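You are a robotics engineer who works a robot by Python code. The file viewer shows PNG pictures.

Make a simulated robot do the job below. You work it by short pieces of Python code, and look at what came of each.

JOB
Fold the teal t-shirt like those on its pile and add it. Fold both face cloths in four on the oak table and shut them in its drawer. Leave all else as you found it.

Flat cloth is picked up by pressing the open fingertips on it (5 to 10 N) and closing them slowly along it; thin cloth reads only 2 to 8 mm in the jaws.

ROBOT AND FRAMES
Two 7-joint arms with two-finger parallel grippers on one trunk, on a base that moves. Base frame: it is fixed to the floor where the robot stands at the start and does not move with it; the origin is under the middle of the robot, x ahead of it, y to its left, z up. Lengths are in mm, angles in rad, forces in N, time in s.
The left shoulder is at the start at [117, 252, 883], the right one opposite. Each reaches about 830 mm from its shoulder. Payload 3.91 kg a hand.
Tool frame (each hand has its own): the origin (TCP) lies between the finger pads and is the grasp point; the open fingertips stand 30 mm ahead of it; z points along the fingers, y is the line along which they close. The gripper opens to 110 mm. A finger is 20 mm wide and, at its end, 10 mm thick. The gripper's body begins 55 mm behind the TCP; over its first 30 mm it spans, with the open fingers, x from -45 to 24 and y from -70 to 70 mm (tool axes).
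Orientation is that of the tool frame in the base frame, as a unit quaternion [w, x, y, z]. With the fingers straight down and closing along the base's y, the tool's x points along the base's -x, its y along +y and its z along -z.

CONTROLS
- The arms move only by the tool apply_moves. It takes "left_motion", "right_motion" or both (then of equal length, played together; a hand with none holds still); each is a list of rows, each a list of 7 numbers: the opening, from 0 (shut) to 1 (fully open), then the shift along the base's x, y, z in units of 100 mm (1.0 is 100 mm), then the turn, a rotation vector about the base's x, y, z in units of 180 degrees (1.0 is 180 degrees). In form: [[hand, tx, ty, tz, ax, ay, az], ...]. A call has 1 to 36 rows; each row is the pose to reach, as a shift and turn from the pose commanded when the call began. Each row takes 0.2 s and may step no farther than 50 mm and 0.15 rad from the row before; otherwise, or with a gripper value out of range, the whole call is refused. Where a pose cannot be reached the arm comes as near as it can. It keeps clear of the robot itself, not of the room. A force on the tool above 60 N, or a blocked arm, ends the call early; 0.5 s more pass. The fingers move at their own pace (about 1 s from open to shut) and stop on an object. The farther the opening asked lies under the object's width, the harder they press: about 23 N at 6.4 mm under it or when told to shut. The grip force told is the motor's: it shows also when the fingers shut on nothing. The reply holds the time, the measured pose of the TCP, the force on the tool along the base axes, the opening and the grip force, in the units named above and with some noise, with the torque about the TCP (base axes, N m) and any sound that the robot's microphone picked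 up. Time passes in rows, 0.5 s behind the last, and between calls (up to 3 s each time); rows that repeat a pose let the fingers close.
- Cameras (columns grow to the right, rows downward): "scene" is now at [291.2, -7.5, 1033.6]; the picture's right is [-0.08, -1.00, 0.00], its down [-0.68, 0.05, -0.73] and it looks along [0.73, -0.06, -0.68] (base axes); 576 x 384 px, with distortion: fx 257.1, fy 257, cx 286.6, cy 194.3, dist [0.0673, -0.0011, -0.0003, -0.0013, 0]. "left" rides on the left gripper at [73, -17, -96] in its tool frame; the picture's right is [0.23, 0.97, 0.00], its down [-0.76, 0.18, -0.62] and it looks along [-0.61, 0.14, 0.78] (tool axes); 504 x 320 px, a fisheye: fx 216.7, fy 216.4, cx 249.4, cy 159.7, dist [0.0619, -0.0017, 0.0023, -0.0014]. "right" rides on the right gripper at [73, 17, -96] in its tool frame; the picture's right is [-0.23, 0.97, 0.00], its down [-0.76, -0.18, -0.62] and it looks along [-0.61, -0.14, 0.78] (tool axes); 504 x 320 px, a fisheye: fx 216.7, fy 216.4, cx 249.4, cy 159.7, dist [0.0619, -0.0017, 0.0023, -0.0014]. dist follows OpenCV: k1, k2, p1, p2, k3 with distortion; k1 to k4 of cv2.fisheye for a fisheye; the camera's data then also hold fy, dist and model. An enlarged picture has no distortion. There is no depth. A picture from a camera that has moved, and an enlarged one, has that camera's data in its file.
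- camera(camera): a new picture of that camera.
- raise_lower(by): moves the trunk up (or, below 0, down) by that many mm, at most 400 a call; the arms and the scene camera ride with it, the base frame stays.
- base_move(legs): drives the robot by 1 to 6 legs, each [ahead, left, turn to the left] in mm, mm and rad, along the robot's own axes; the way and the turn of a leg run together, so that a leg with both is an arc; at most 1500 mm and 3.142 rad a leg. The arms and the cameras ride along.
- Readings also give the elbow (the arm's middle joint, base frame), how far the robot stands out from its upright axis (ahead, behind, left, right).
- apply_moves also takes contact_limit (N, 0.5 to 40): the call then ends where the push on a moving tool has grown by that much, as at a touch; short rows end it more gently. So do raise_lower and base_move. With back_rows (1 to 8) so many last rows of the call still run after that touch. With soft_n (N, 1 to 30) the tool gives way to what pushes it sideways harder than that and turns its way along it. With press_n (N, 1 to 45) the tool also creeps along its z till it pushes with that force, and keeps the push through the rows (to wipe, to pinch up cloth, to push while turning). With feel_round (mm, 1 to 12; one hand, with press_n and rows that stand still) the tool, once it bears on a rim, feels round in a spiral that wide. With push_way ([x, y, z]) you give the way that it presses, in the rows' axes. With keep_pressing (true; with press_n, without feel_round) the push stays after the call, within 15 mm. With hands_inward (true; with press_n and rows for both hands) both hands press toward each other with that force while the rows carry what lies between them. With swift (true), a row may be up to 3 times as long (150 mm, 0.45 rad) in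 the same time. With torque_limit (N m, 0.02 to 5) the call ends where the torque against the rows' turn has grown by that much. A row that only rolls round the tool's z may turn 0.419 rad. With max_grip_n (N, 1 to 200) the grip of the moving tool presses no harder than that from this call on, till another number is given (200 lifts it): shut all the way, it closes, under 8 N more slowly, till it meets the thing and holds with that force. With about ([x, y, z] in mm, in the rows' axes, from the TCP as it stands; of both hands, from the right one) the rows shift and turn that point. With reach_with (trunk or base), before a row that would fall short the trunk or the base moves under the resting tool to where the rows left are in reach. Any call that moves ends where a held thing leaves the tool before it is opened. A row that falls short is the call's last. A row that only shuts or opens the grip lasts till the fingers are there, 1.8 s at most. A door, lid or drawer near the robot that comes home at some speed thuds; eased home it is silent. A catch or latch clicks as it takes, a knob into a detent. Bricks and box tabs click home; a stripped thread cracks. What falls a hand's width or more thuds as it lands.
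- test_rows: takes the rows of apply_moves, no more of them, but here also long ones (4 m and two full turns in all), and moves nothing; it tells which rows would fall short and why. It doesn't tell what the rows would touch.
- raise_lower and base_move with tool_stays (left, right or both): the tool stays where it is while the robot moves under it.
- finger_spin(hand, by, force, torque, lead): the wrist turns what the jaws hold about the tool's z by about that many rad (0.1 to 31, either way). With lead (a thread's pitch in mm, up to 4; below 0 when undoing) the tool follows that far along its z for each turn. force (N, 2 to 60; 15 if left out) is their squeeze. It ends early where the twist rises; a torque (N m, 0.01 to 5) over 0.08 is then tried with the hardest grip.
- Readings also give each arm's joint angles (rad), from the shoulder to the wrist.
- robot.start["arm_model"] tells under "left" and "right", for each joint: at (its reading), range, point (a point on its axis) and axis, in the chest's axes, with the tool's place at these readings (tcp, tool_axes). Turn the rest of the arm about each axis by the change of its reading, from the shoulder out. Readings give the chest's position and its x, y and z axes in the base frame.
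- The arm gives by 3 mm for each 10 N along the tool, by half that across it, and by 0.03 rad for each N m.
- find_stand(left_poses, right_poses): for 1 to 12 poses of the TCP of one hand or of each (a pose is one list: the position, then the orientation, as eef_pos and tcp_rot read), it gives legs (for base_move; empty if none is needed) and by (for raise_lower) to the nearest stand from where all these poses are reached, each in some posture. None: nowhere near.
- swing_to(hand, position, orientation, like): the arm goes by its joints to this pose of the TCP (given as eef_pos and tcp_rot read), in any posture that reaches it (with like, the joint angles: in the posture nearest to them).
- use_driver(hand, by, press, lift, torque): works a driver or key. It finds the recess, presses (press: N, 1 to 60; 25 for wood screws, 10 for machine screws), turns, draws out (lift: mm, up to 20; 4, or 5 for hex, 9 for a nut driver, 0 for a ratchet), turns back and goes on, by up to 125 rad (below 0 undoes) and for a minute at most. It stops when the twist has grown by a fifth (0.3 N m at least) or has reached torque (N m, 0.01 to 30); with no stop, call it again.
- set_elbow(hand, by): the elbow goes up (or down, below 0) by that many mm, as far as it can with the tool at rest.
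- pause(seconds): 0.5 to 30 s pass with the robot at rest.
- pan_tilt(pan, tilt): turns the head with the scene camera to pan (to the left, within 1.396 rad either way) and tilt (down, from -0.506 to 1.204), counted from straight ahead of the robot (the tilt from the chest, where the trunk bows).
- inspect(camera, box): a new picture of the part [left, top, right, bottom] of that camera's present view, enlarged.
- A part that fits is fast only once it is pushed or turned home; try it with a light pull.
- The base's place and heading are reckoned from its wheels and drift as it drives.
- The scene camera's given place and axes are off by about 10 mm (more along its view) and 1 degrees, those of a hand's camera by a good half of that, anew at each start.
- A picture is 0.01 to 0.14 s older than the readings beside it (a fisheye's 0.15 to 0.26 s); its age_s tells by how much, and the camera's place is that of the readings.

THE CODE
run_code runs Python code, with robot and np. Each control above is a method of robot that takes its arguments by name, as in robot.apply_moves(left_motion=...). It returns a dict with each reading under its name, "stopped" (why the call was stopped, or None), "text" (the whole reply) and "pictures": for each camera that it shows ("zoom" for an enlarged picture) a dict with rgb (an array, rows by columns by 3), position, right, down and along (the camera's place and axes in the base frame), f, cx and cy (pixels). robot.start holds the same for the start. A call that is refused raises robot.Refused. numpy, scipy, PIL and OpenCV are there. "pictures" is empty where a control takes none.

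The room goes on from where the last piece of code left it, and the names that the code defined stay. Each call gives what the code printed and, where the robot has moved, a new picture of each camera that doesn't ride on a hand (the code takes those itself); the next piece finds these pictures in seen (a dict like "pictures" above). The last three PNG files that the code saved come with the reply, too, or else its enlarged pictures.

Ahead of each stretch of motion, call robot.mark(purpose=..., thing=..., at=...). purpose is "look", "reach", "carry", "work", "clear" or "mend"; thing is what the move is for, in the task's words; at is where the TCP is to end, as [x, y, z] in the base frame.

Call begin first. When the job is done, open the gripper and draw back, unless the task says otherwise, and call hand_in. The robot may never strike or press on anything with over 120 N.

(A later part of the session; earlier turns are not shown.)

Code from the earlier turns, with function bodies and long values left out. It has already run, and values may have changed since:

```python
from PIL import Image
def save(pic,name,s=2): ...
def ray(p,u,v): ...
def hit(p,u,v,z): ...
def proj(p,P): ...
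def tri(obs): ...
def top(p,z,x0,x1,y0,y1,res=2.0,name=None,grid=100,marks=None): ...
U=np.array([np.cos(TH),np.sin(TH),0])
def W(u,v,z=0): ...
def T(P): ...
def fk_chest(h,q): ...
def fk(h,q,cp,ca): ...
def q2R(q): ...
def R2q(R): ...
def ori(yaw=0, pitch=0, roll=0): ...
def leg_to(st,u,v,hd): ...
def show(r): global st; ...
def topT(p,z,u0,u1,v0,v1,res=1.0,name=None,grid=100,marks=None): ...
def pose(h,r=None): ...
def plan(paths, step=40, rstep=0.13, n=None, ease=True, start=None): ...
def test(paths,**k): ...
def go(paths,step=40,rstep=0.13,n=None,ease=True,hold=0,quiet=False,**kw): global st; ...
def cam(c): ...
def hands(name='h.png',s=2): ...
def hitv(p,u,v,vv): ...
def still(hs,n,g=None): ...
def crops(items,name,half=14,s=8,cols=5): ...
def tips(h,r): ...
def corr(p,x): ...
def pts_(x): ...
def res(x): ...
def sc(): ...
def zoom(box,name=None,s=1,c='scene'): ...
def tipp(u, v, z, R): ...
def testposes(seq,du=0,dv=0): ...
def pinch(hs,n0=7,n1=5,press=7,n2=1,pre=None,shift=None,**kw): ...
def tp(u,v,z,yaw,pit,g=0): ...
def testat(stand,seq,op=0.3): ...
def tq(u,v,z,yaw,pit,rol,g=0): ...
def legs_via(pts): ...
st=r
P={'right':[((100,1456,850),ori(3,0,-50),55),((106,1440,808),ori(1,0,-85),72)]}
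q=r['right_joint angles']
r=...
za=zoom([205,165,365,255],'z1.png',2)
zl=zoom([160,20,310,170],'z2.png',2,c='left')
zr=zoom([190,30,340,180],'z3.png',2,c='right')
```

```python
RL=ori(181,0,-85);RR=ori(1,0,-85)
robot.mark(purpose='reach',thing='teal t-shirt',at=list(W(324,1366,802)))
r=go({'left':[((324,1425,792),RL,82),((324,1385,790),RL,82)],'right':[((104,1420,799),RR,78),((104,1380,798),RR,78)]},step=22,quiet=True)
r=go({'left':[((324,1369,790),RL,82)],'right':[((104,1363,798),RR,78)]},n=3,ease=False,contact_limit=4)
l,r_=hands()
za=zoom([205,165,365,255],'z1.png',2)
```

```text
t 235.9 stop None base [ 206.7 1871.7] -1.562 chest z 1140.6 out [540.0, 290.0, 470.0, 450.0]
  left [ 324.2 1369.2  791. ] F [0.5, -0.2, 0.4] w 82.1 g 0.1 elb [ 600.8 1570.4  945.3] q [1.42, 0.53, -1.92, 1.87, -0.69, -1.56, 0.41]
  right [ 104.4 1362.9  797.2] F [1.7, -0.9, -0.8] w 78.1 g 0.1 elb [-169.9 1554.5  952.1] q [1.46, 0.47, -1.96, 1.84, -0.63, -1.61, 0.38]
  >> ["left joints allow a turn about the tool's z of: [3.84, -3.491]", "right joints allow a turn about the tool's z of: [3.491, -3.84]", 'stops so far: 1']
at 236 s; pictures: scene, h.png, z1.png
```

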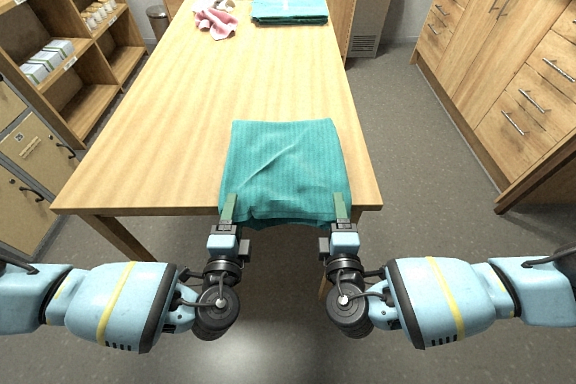

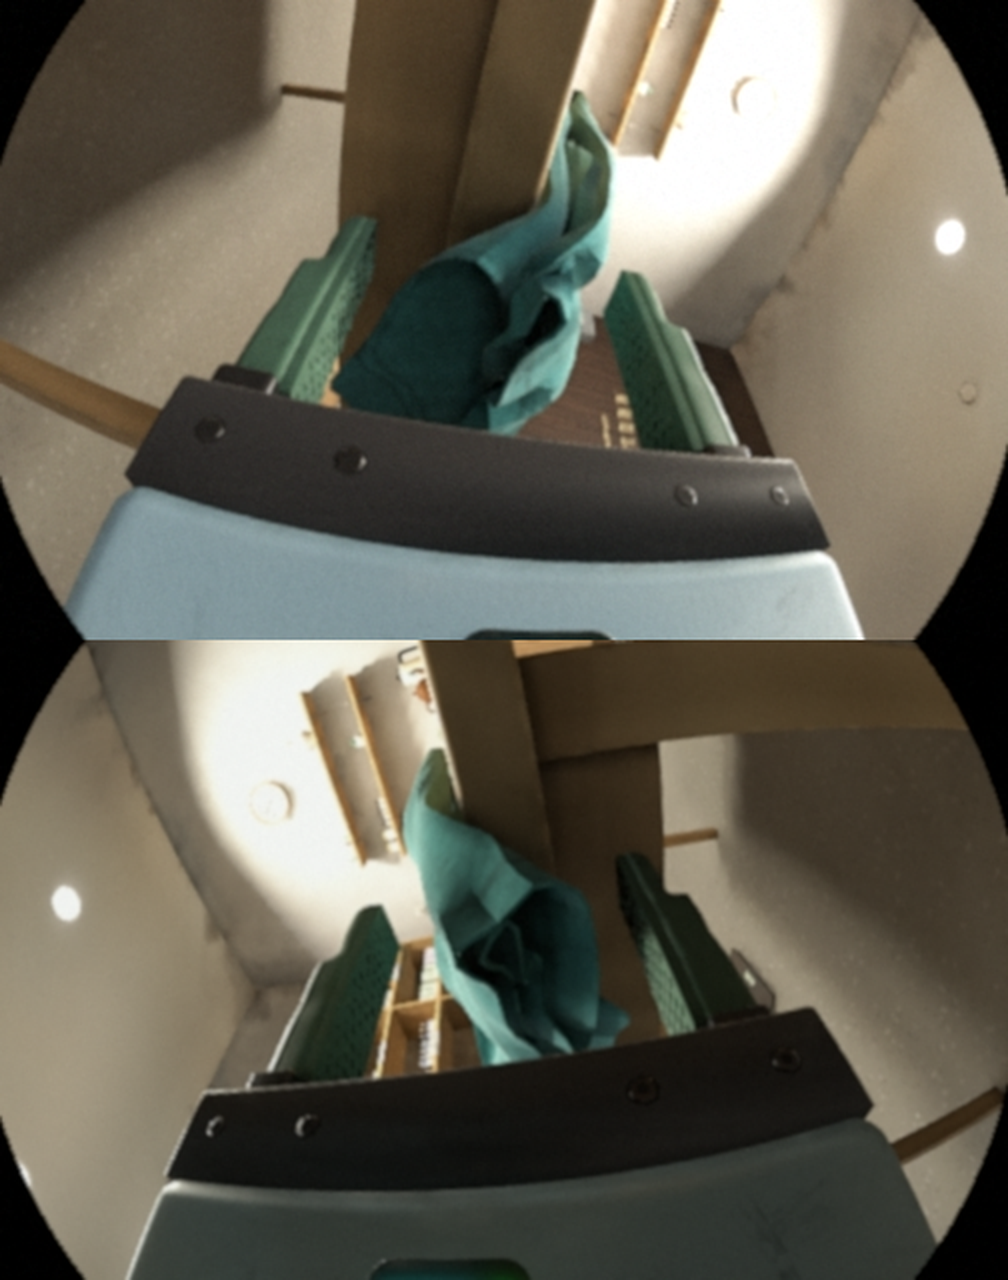

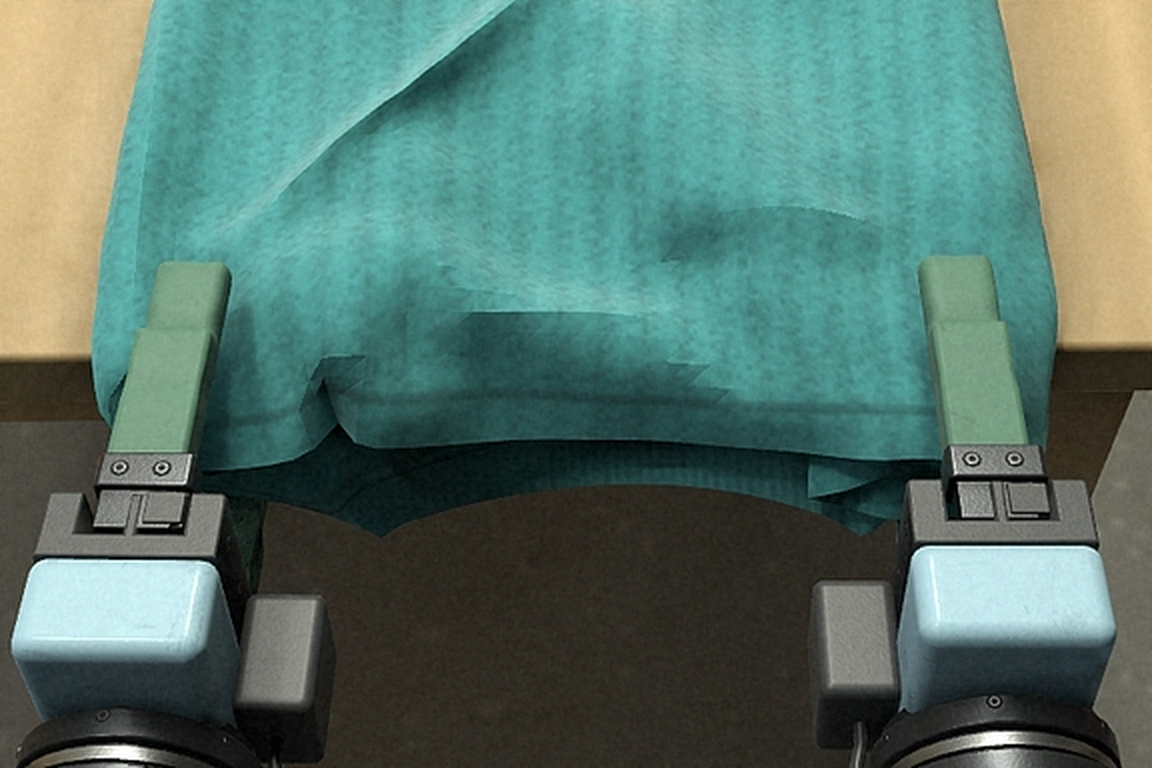

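```python
robot.mark(purpose='work',thing='teal t-shirt',at=list(W(324,1367,804)))
r=go({'left':[((324,1366,800),RL,55),((324,1366,804),RL,25),((324,1367,804),RL,0)],'right':[((104,1360,805),RR,52),((104,1360,808),RR,25),((104,1361,808),RR,0)]},n=6,ease=False,hold=2)
zl=zoom([150,60,350,230],c='left');zr=zoom([150,60,350,230],c='right')
Image.fromarray(np.hstack([zl['rgb'],zr['rgb']])).save('z2.png')
za=zoom([205,165,365,255],'z1.png',2)
```

```text
t 238.2 stop None base [ 206.7 1871.7] -1.562 chest z 1140.7 out [540.0, 290.0, 470.0, 450.0]
  left [ 323.3 1367.9  803.9] F [0.8, 2.4, 0.0] w 7.5 g 13.6 elb [ 603.  1569.1  948.9] q [1.43, 0.53, -1.9, 1.9, -0.66, -1.58, 0.38]
  right [ 103.9 1361.7  808.7] F [2.1, -0.4, 0.9] w 7.9 g 22.7 elb [-175.6 1552.7  957. ] q [1.48, 0.48, -1.94, 1.88, -0.62, -1.6, 0.36]
  >> ["left joints allow a turn about the tool's z of: [3.84, -3.665]", "right joints allow a turn about the tool's z of: [3.665, -3.84]", 'stops so far: 1']
at 240 s; pictures: scene, z2.png, z1.png
```

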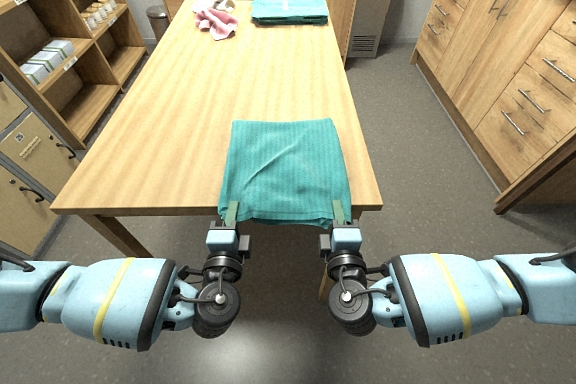

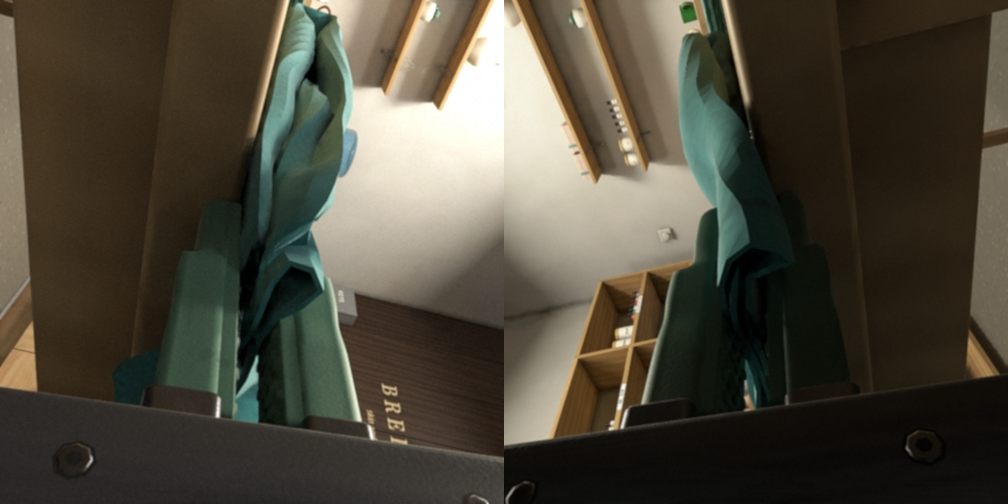

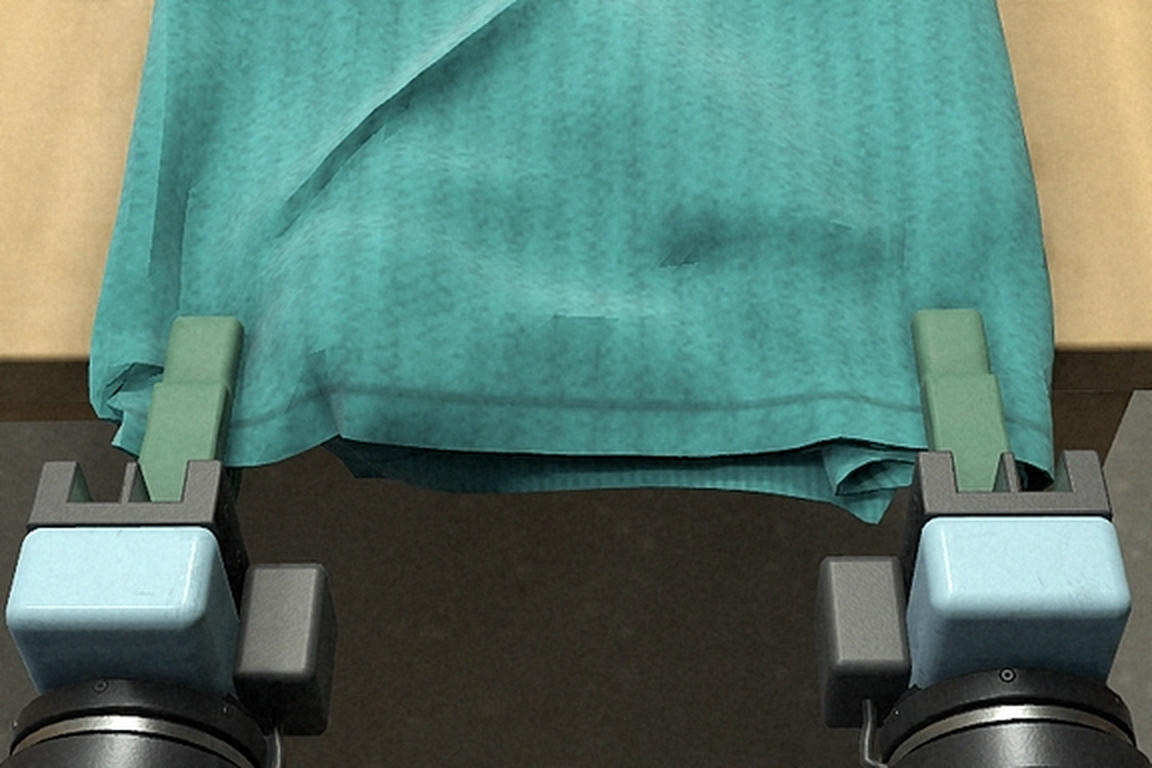

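```python
P={'left':[((324,1352,890),ori(181,0,-60),0),((324,1332,1000),ori(181,0,-32),0),((324,1335,1112),ori(181,0,-14),0)],
   'right':[((104,1347,895),ori(1,0,-60),0),((104,1327,1005),ori(1,0,-32),0),((104,1330,1116),ori(1,0,-14),0)]}
test(P,step=24,rstep=0.09)
robot.mark(purpose='carry',thing='teal t-shirt',at=list(W(324,1335,1212)))
r=go(P,step=24,rstep=0.09)
r=robot.raise_lower(by=100);show(r)
l,r_=hands()
```

```text
rows 18
every row is in reach
t 248.5 stop None base [ 206.7 1871.8] -1.562 chest z 1139.7 out [590.0, 290.0, 450.0, 440.0]
  left [ 323.9 1334.2 1111.5] F [0.1, 0.3, -1.0] w 6.8 g 12.3 elb [ 588.4 1507.4 1197. ] q [2.24, 0.49, -1.33, 1.66, 1.54, -1.78, -0.39]
  right [ 103.9 1329.4 1115.4] F [-0.5, 0.1, -1.7] w 7.9 g 21.9 elb [-160.4 1501.  1201.1] q [2.25, 0.44, -1.34, 1.61, 1.54, -1.79, -0.43]
  >> ["left joints allow a turn about the tool's z of: [2.618, -3.316]", "right joints allow a turn about the tool's z of: [3.316, -2.443]", 'stops so far: 1']
t 250.9 stop None base [ 206.7 1871.7] -1.562 chest z 1247.3 out [590.0, 280.0, 420.0, 410.0]
  left [ 324.6 1333.  1208.3] F [0.7, -0.2, 0.0] w 6.8 g 11.9 elb [ 551.3 1533.8 1249.3] q [1.74, 0.36, -1.06, 1.48, 1.26, -1.94, -0.57]
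  right [ 104.2 1328.4 1212.8] F [-0.1, 0.1, -1.0] w 7.9 g 22.3 elb [-121.6 1527.5 1253. ] q [1.76, 0.31, -1.06, 1.42, 1.24, -1.95, -0.6]
  >> ['stops so far: 1']
at 252 s; pictures: scene, h.png
```

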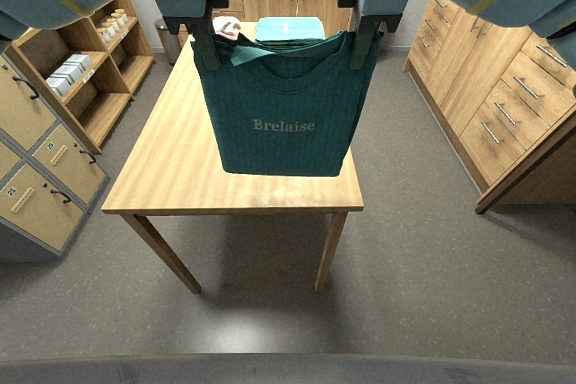

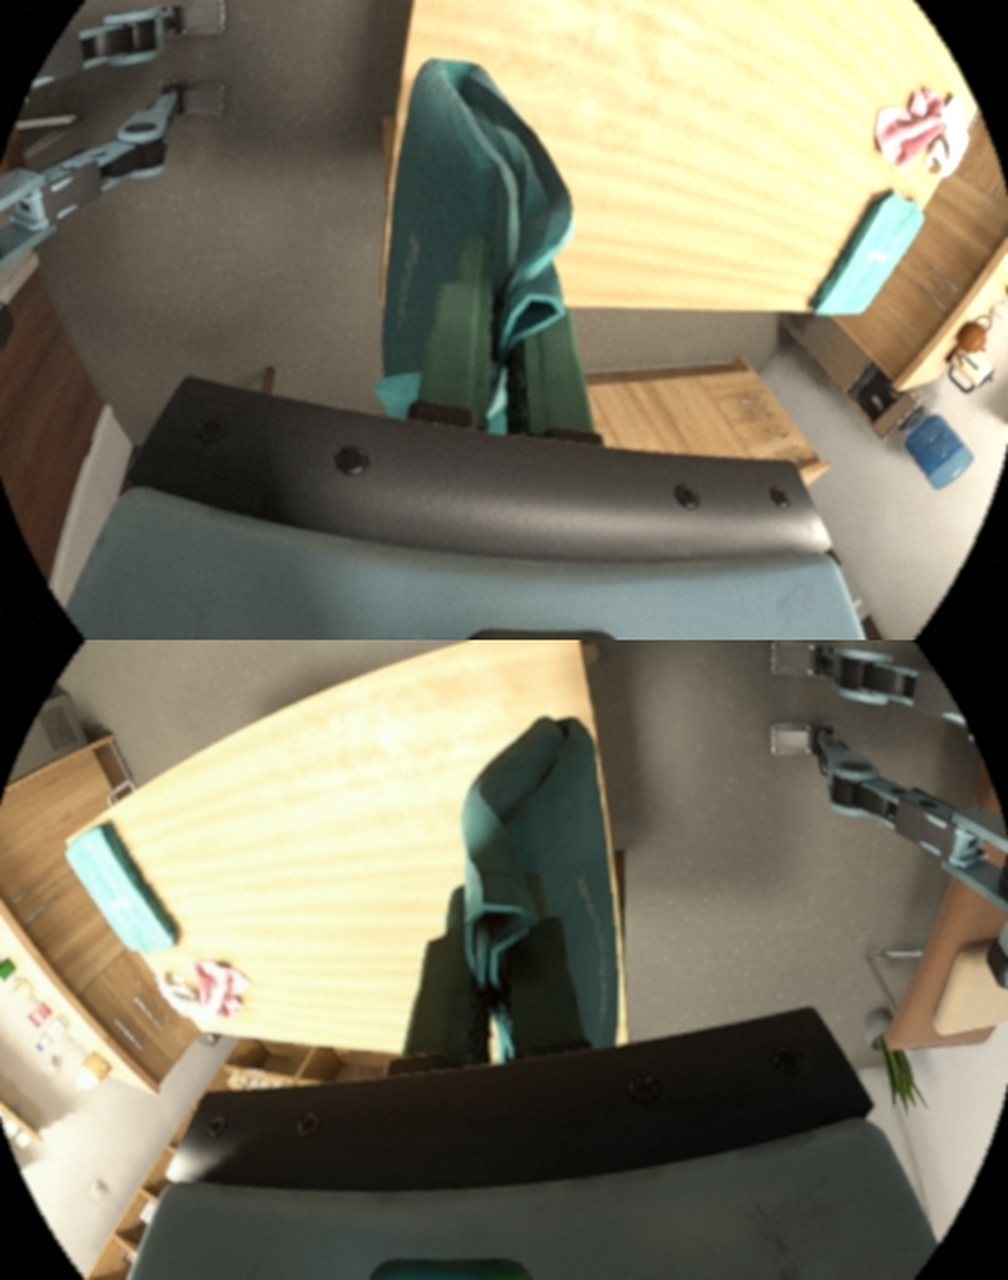

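```python
s=sc()
print('cab',T(hit(s,478,212,0)),T(hit(s,408,72,0)),T(hit(s,575,205,0)))
X,e=tri([(s,225,171),(l,225,31)]);print('bottom',T(X),e)
b=T([*st['robot x, y, heading'][:2],0]);print(b)
for a0,a1,tl in ((330,610,0),(330,620,10),(330,600,20),(360,640,0)):
    print(a0,a1,tl)
    testposes({'left':[(tq(b[0]+110,b[1]-a0,1175,181,0,-8)),tq(b[0]+110,b[1]-a0,1130,181,0,-5),tq(b[0]+110,b[1]-(a0+a1)/2,1020,181,0,0),tq(b[0]+110,b[1]-a1,850,181,0,tl)],
               'right':[(tq(b[0]-110,b[1]-a0,1175,1,0,-8)),tq(b[0]-110,b[1]-a0,1130,1,0,-5),tq(b[0]-110,b[1]-(a0+a1)/2,1020,1,0,0),tq(b[0]-110,b[1]-a1,850,1,0,tl)]})
```

```text
cab [-983.5  799.1    0. ] [-1023.5  -943.1     0. ] [-1565.    738.4     0. ]
bottom [ 357.4 1315.7  931.4] [array([ 1.5, -0.8]), array([-0.9, -2.4])]
[ 206.7 1871.7    0. ]
330 610 0
every row is in reach
330 620 10
left hand would fall short: row 4 (row 4: the arm is stretched; short by 35.0 mm and 0.035 rad; the last pose is in reach with the trunk moved by -50.0 mm; with reach_with the robot looks for a place from which the rows are in reach)
right hand would fall short: row 4 (row 4: the arm is stretched; short by 35.0 mm and 0.035 rad; the last pose is in reach with the trunk moved by -50.0 mm; with reach_with the robot looks for a place from which the rows are in reach)
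330 600 20
left hand would fall short: row 4 (row 4: the arm is stretched; short by 49.0 mm and 0.07 rad; the last pose is in reach with the trunk moved by -100.0 mm; with reach_with the robot looks for a place from which the rows are in reach)
right hand would fall short: row 4 (row 4: the arm is stretched; short by 48.0 mm and 0.07 rad; the last pose is in reach with the trunk moved by -100.0 mm; with reach_with the robot looks for a place from which the rows are in reach)
360 640 0
left hand would fall short: row 4 (row 4: the arm is stretched; short by 19.0 mm and 0.0 rad; the last pose is in reach with the trunk moved by -100.0 mm; with reach_with the robot looks for a place from which the rows are in reach)
right hand would fall short: row 4 (row 4: the arm is stretched; short by 20.0 mm and 0.0 rad; the last pose is in reach with the trunk moved by -100.0 mm; with reach_with the robot looks for a place from which the rows are in reach)
at 252 s; pictures: scene
```

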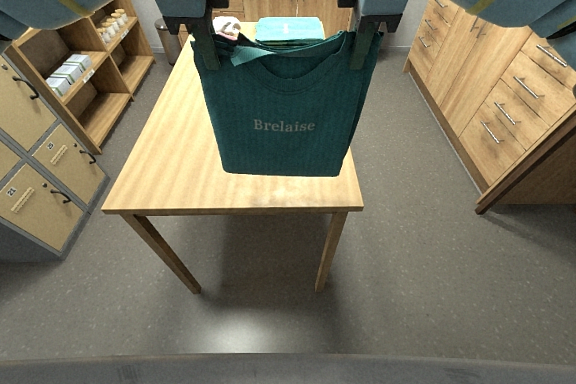

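```python
robot.mark(purpose='carry',thing='teal t-shirt',at=list(W(-60,520,1210)))
P={'left':[((318,1525,1210),ori(181,0,-8),0)],'right':[((98,1520,1214),ori(1,0,-8),0)]}
r=go(P,step=20,quiet=True)
r=robot.base_move(legs=legs_via([(-200,1780,-55),(-410,1350,-8),(-410,420,0)]));show(r)
r=robot.pan_tilt(pan=-0.3,tilt=0.85);st=r
l,r_=hands()
s=sc();topT(s,833,-100,700,-100,700,0.8,'t.png',grid=50);
```

```text
t 271.9 stop None base [-420.5  417.9] -0.008 chest z 1247.4 out [400.0, 280.0, 480.0, 480.0]
  left [ -71.9  527.6 1213.2] F [0.0, 0.0, -1.0] w 6.6 g 11.4 elb [-119.8  828.6 1338.1] q [2.08, 0.59, -1.38, 2.12, 1.84, -1.74, 0.01]
  right [ -68.4  306.7 1216.5] F [0.0, -0.4, -1.6] w 7.7 g 22.1 elb [-122.7    7.7 1337.1] q [2.08, 0.57, -1.37, 2.09, 1.84, -1.76, -0.04]
  >> ['stops so far: 1']
at 273 s; pictures: scene, h.png, t.png
```

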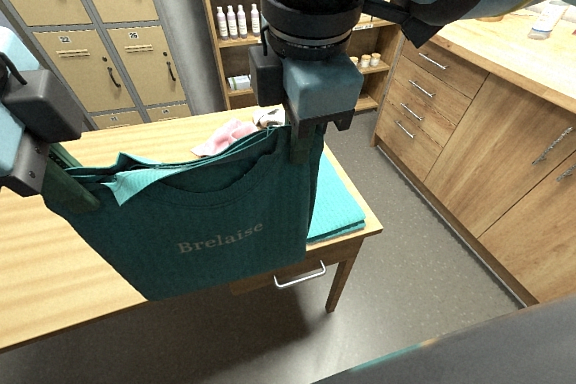

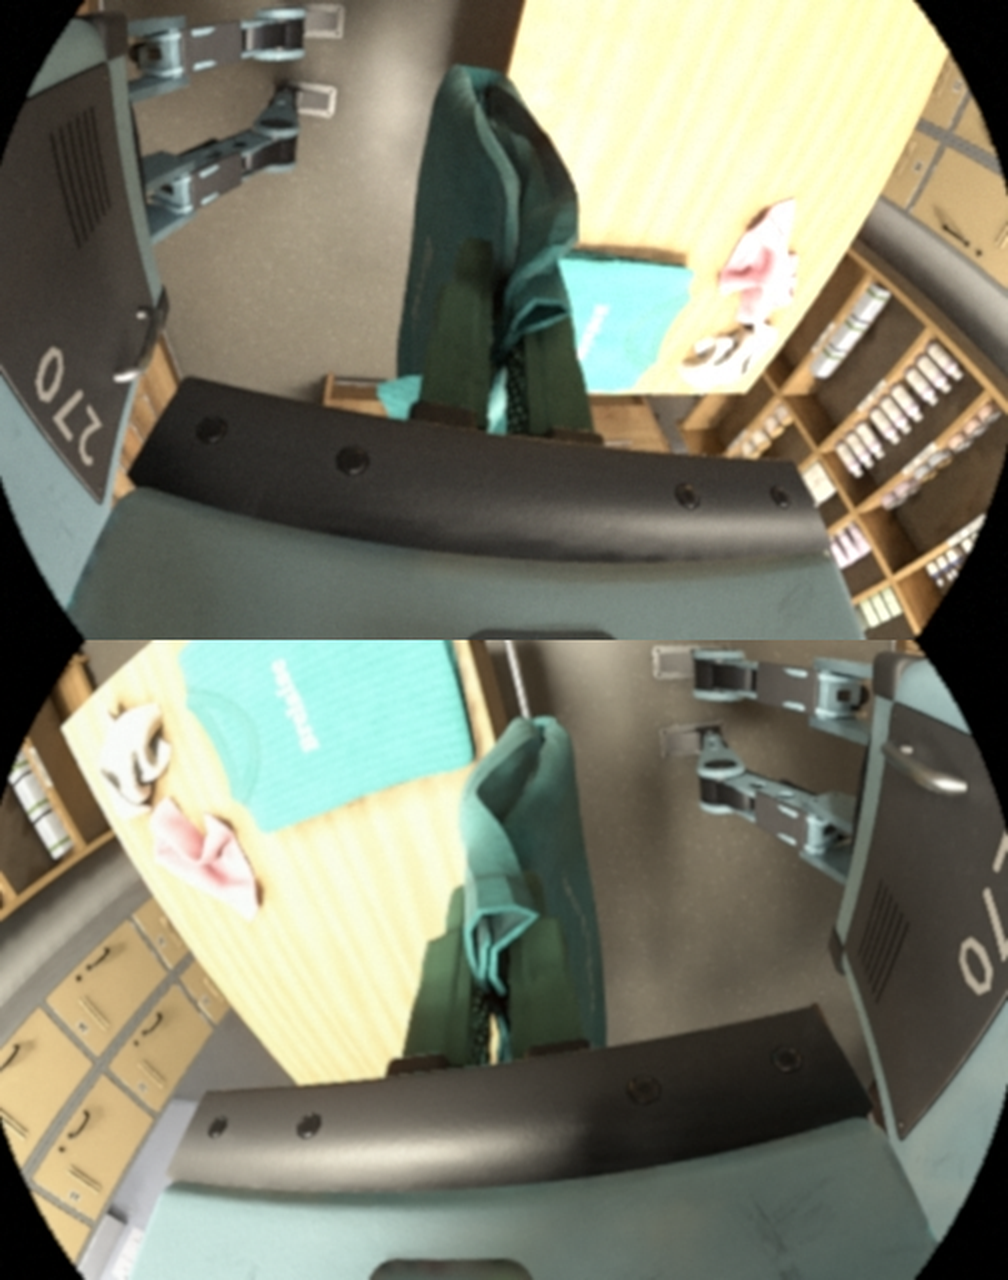

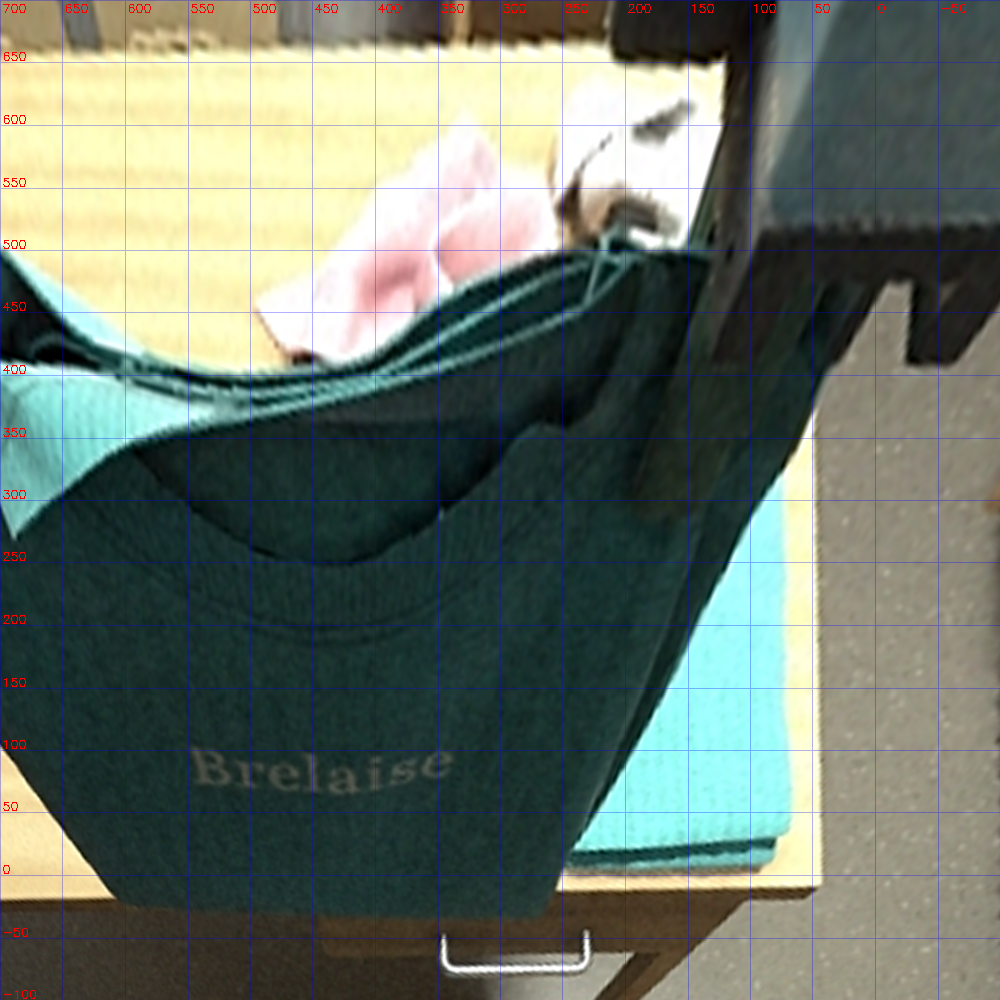

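```python
a=topT(l,833,-100,500,0,500,1.0,grid=50);b=topT(r_,833,-100,500,0,500,1.0,grid=50)
Image.fromarray(np.hstack([a,b])).save('t2.png')
print('table NR',T(hit(s,383,230,800)))
for n,px in (('botL',(148,300)),('botR',(303,259))):
    d=ray(s,*px);o=s['position']
    for uu in (-75,-60,-45): print(n,T(o+d*(uu-T(o)[0])/(d@U)))
X,e=tri([(s,148,300),(l,226,35)]);print('botL',T(X),e)
X,e=tri([(s,303,259),(r_,276,40)]);print('botR',T(X),e)
X,e=tri([(l,346,135),(r_,134,95)]);print('pile FL',T(X),e)
```

```text
table NR [  1.5  27.4 800. ]
botL [-75.  561.7 950.7]
botL [-60.  573.8 919.6]
botL [-45.  585.9 888.6]
botR [-75.  289.8 929.6]
botR [-60.  282.8 897. ]
botR [-45.  275.9 864.4]
botL [-79.4 556.6 962. ] [array([ 0.5, -0.8]), array([-0.6, -0.6])]
botR [-76.1 289.6 931. ] [array([0.3, 0.2]), array([-0.2,  0.4])]
pile FL [330.4 351.3 831.4] [array([-0.7, -0.3]), array([-0.7,  0.4])]
at 273 s; pictures: t2.png
```

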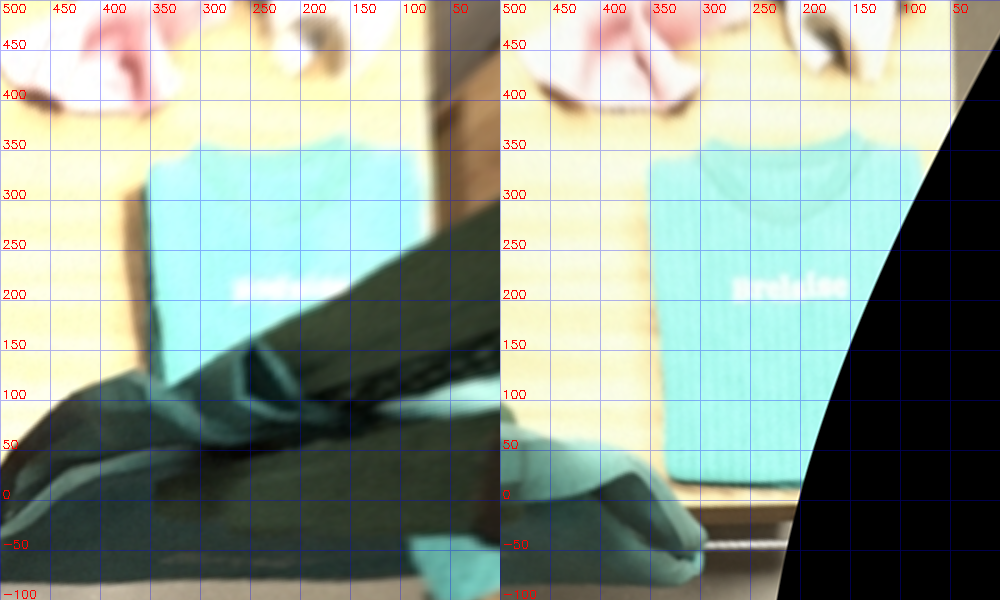

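```python
zl=zoom([170,10,330,170],'z1.png',2,c='left');zr=zoom([190,10,350,170],'z2.png',2,c='right')
za=zoom([20,90,340,310],'z3.png',2)
print(T(l['position']),T(r_['position']),T(s['position']))
```

```text
[-103.6  600.3 1304.8] [ -97.1  233.8 1309.8] [-288.7  388.9 1393.5]
at 273 s; pictures: z1.png, z2.png, z3.png
```

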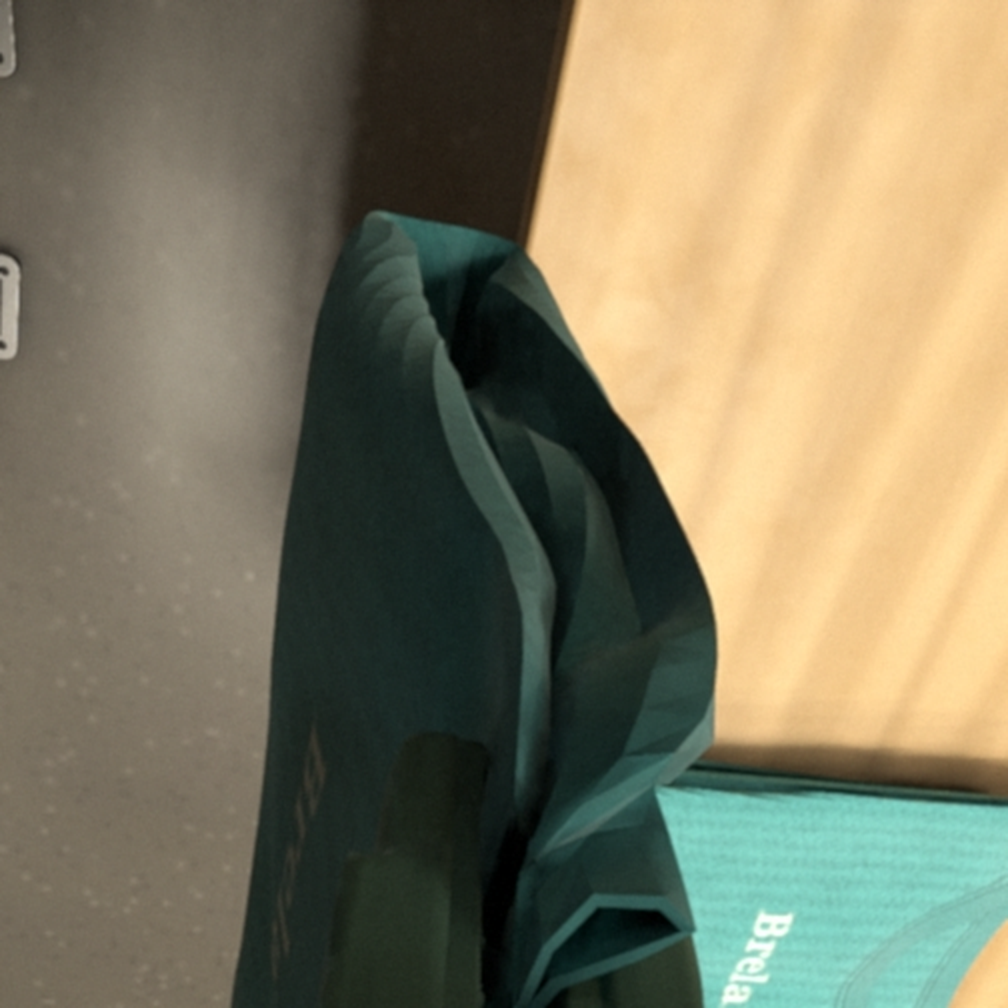

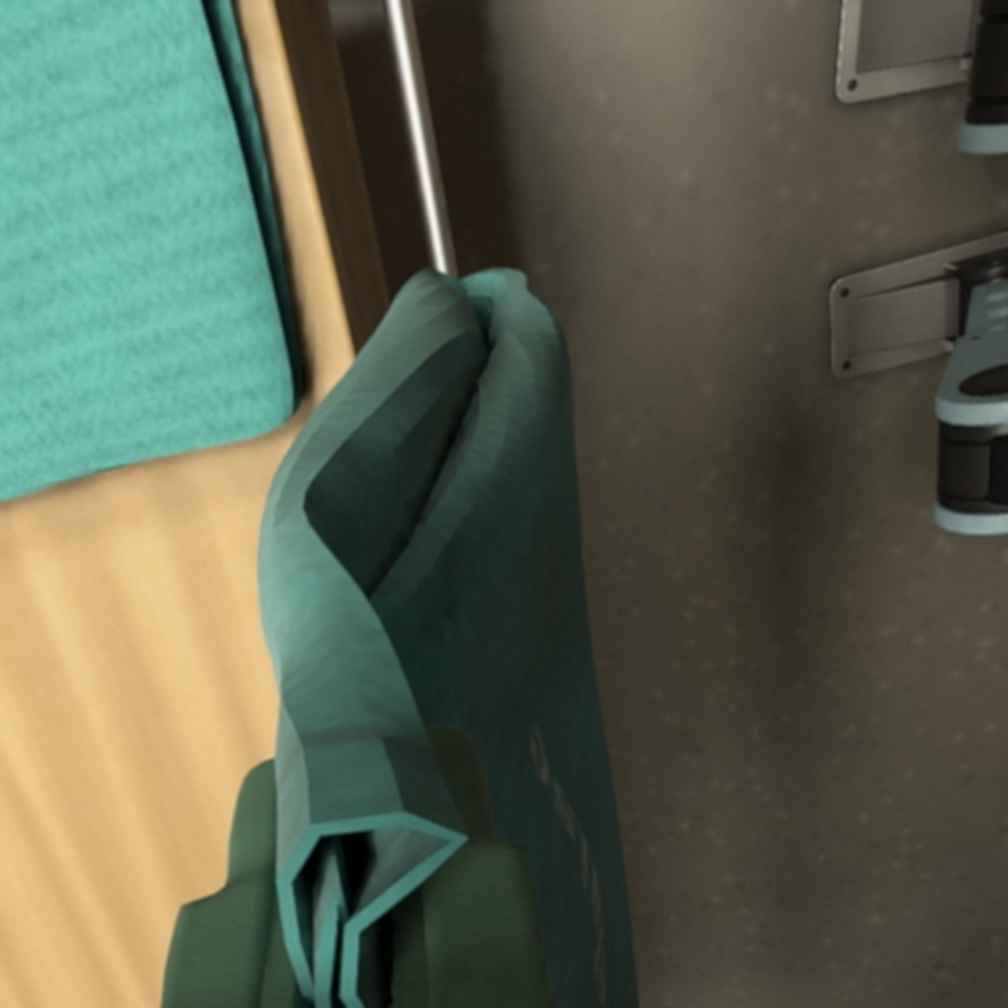

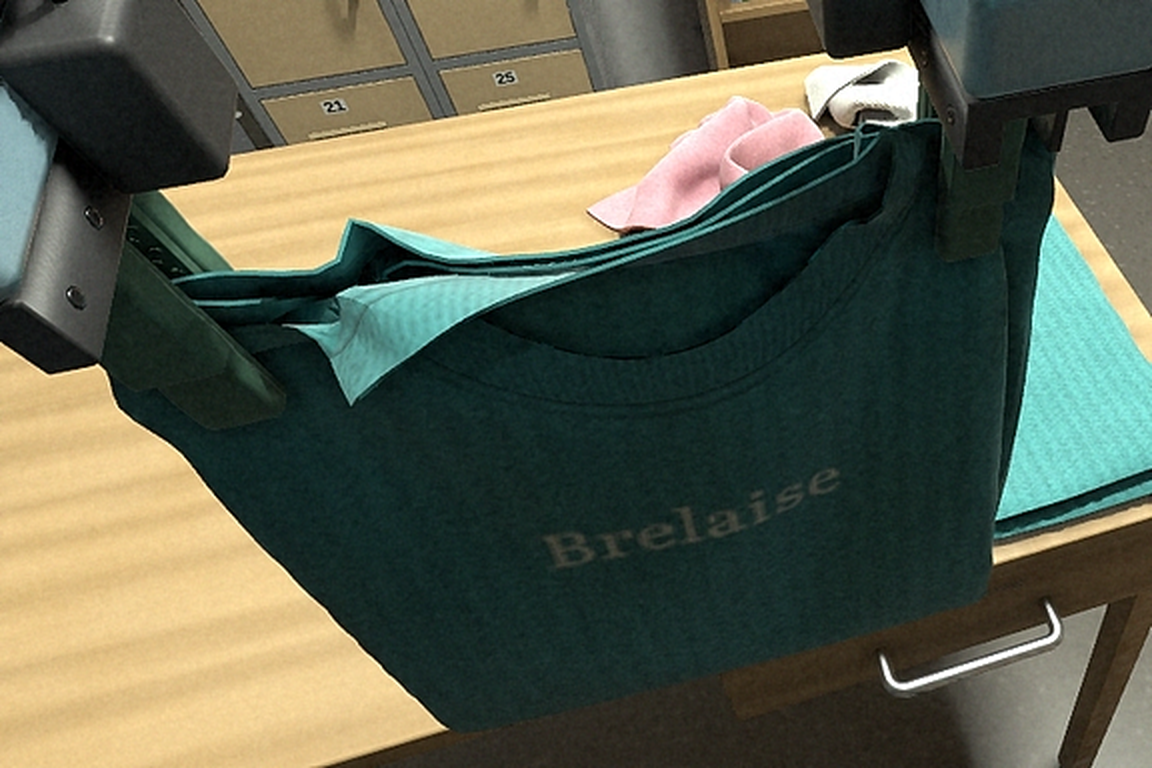

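```python
robot.mark(purpose='carry',thing='teal t-shirt',at=list(W(36,315,1213)))
r=robot.base_move(legs=legs_via([(-312,203,2)]));show(r)
r=robot.pan_tilt(pan=0.0,tilt=0.85);st=r
l,r_=hands()
a=topT(l,833,-100,500,-50,450,1.0,grid=50);b=topT(r_,833,-100,500,-50,450,1.0,grid=50)
Image.fromarray(np.hstack([a,b])).save('t2.png')
s=sc()
```

```text
t 276.2 stop None base [-309.5  200.8] 0.035 chest z 1247.2 out [400.0, 280.0, 480.0, 480.0]
  left [  30.3  325.7 1213.3] F [-0.7, -0.4, -0.7] w 6.6 g 11.2 elb [ -31.1  625.5 1337.9] q [2.08, 0.59, -1.38, 2.12, 1.84, -1.74, 0.01]
  right [  43.3  105.1 1216.2] F [0.1, -0.2, -1.7] w 7.7 g 21.8 elb [   1.4 -195.9 1337. ] q [2.08, 0.57, -1.37, 2.09, 1.84, -1.76, -0.03]
  >> ['stops so far: 1']
at 278 s; pictures: scene, h.png, t2.png
```

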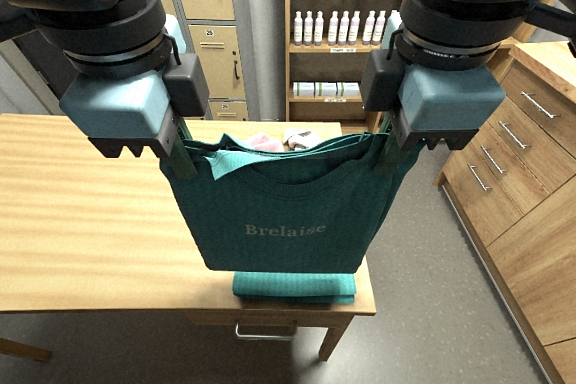

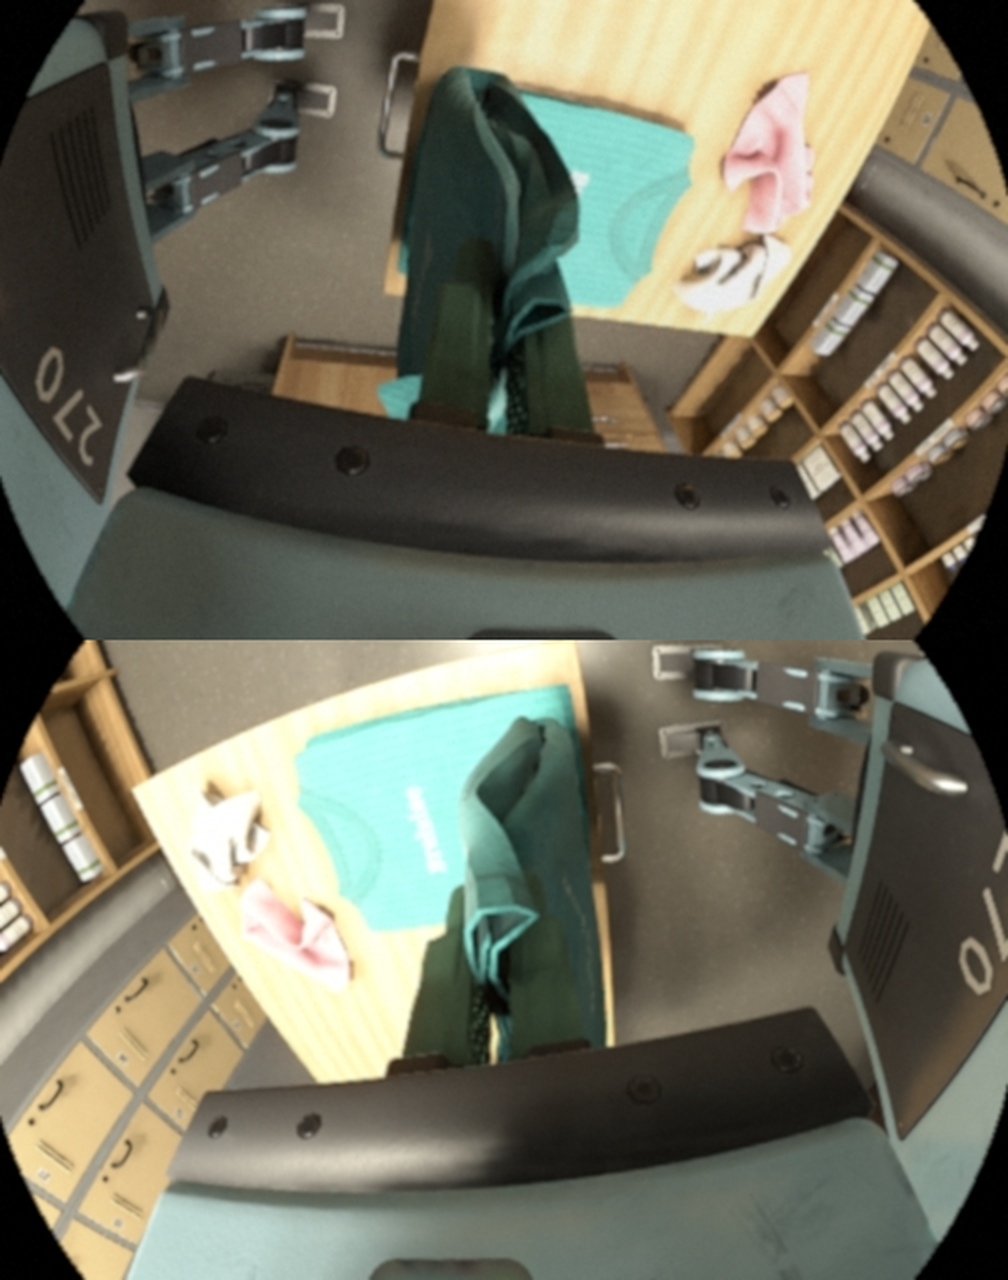

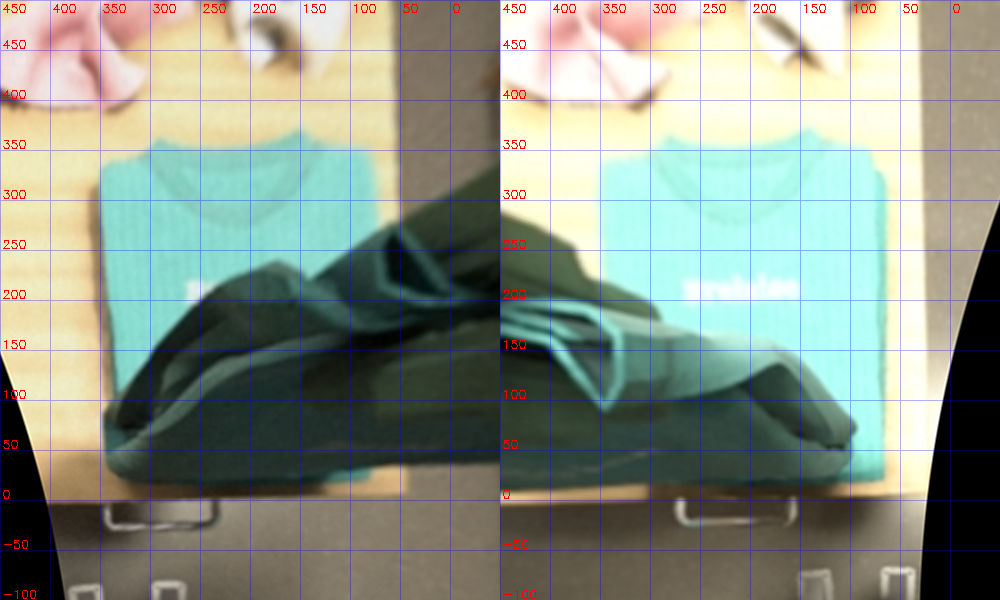

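```python
Lp=[];Rp=[]
for du,h,dv,pt in ((2,285,-15,7),(35,255,-15,6),(100,200,-12,4),(170,130,-8,2),(222,66,-4,0),(250,30,-2,0)):
    RL=ori(272.5,pt);RR=ori(92.5,pt)
    Lp.append((tipp(35+du,326+dv,833+h,RL),RL,0));Rp.append((tipp(46+du,105+dv,836+h,RR),RR,0))
P={'left':Lp,'right':Rp}
test(P,step=22)
robot.mark(purpose='carry',thing='teal t-shirt',at=list(W(290,324,880)))
r=go(P,step=22)
l,r_=hands()
s=sc();topT(s,852,-100,500,-100,500,0.6,'t.png',grid=50);
za=zoom([190,140,400,330],'z1.png',2)
```

```text
rows 24
every row is in reach
t 283.0 stop None base [-309.3  200.6] 0.035 chest z 1247.8 out [660.0, 280.0, 320.0, 340.0]
  left [284.1 324.  892.7] F [-0.9, -0.3, 0.0] w 6.8 g 12.3 elb [  20.8  465.1 1158.9] q [1.52, 0.09, -1.63, 0.7, 1.47, -1.33, -0.94]
  right [295.5 103.7 896.5] F [-0.9, -0.2, 0.0] w 7.9 g 21.8 elb [  39.3  -51.5 1160.1] q [1.52, 0.13, -1.61, 0.72, 1.46, -1.34, -0.97]
  >> ["left joints allow a turn about the tool's z of: [1.92, -3.84]", "right joints allow a turn about the tool's z of: [4.014, -1.92]", 'stops so far: 1']
at 286 s; pictures: scene, h.png, t.png, z1.png
```

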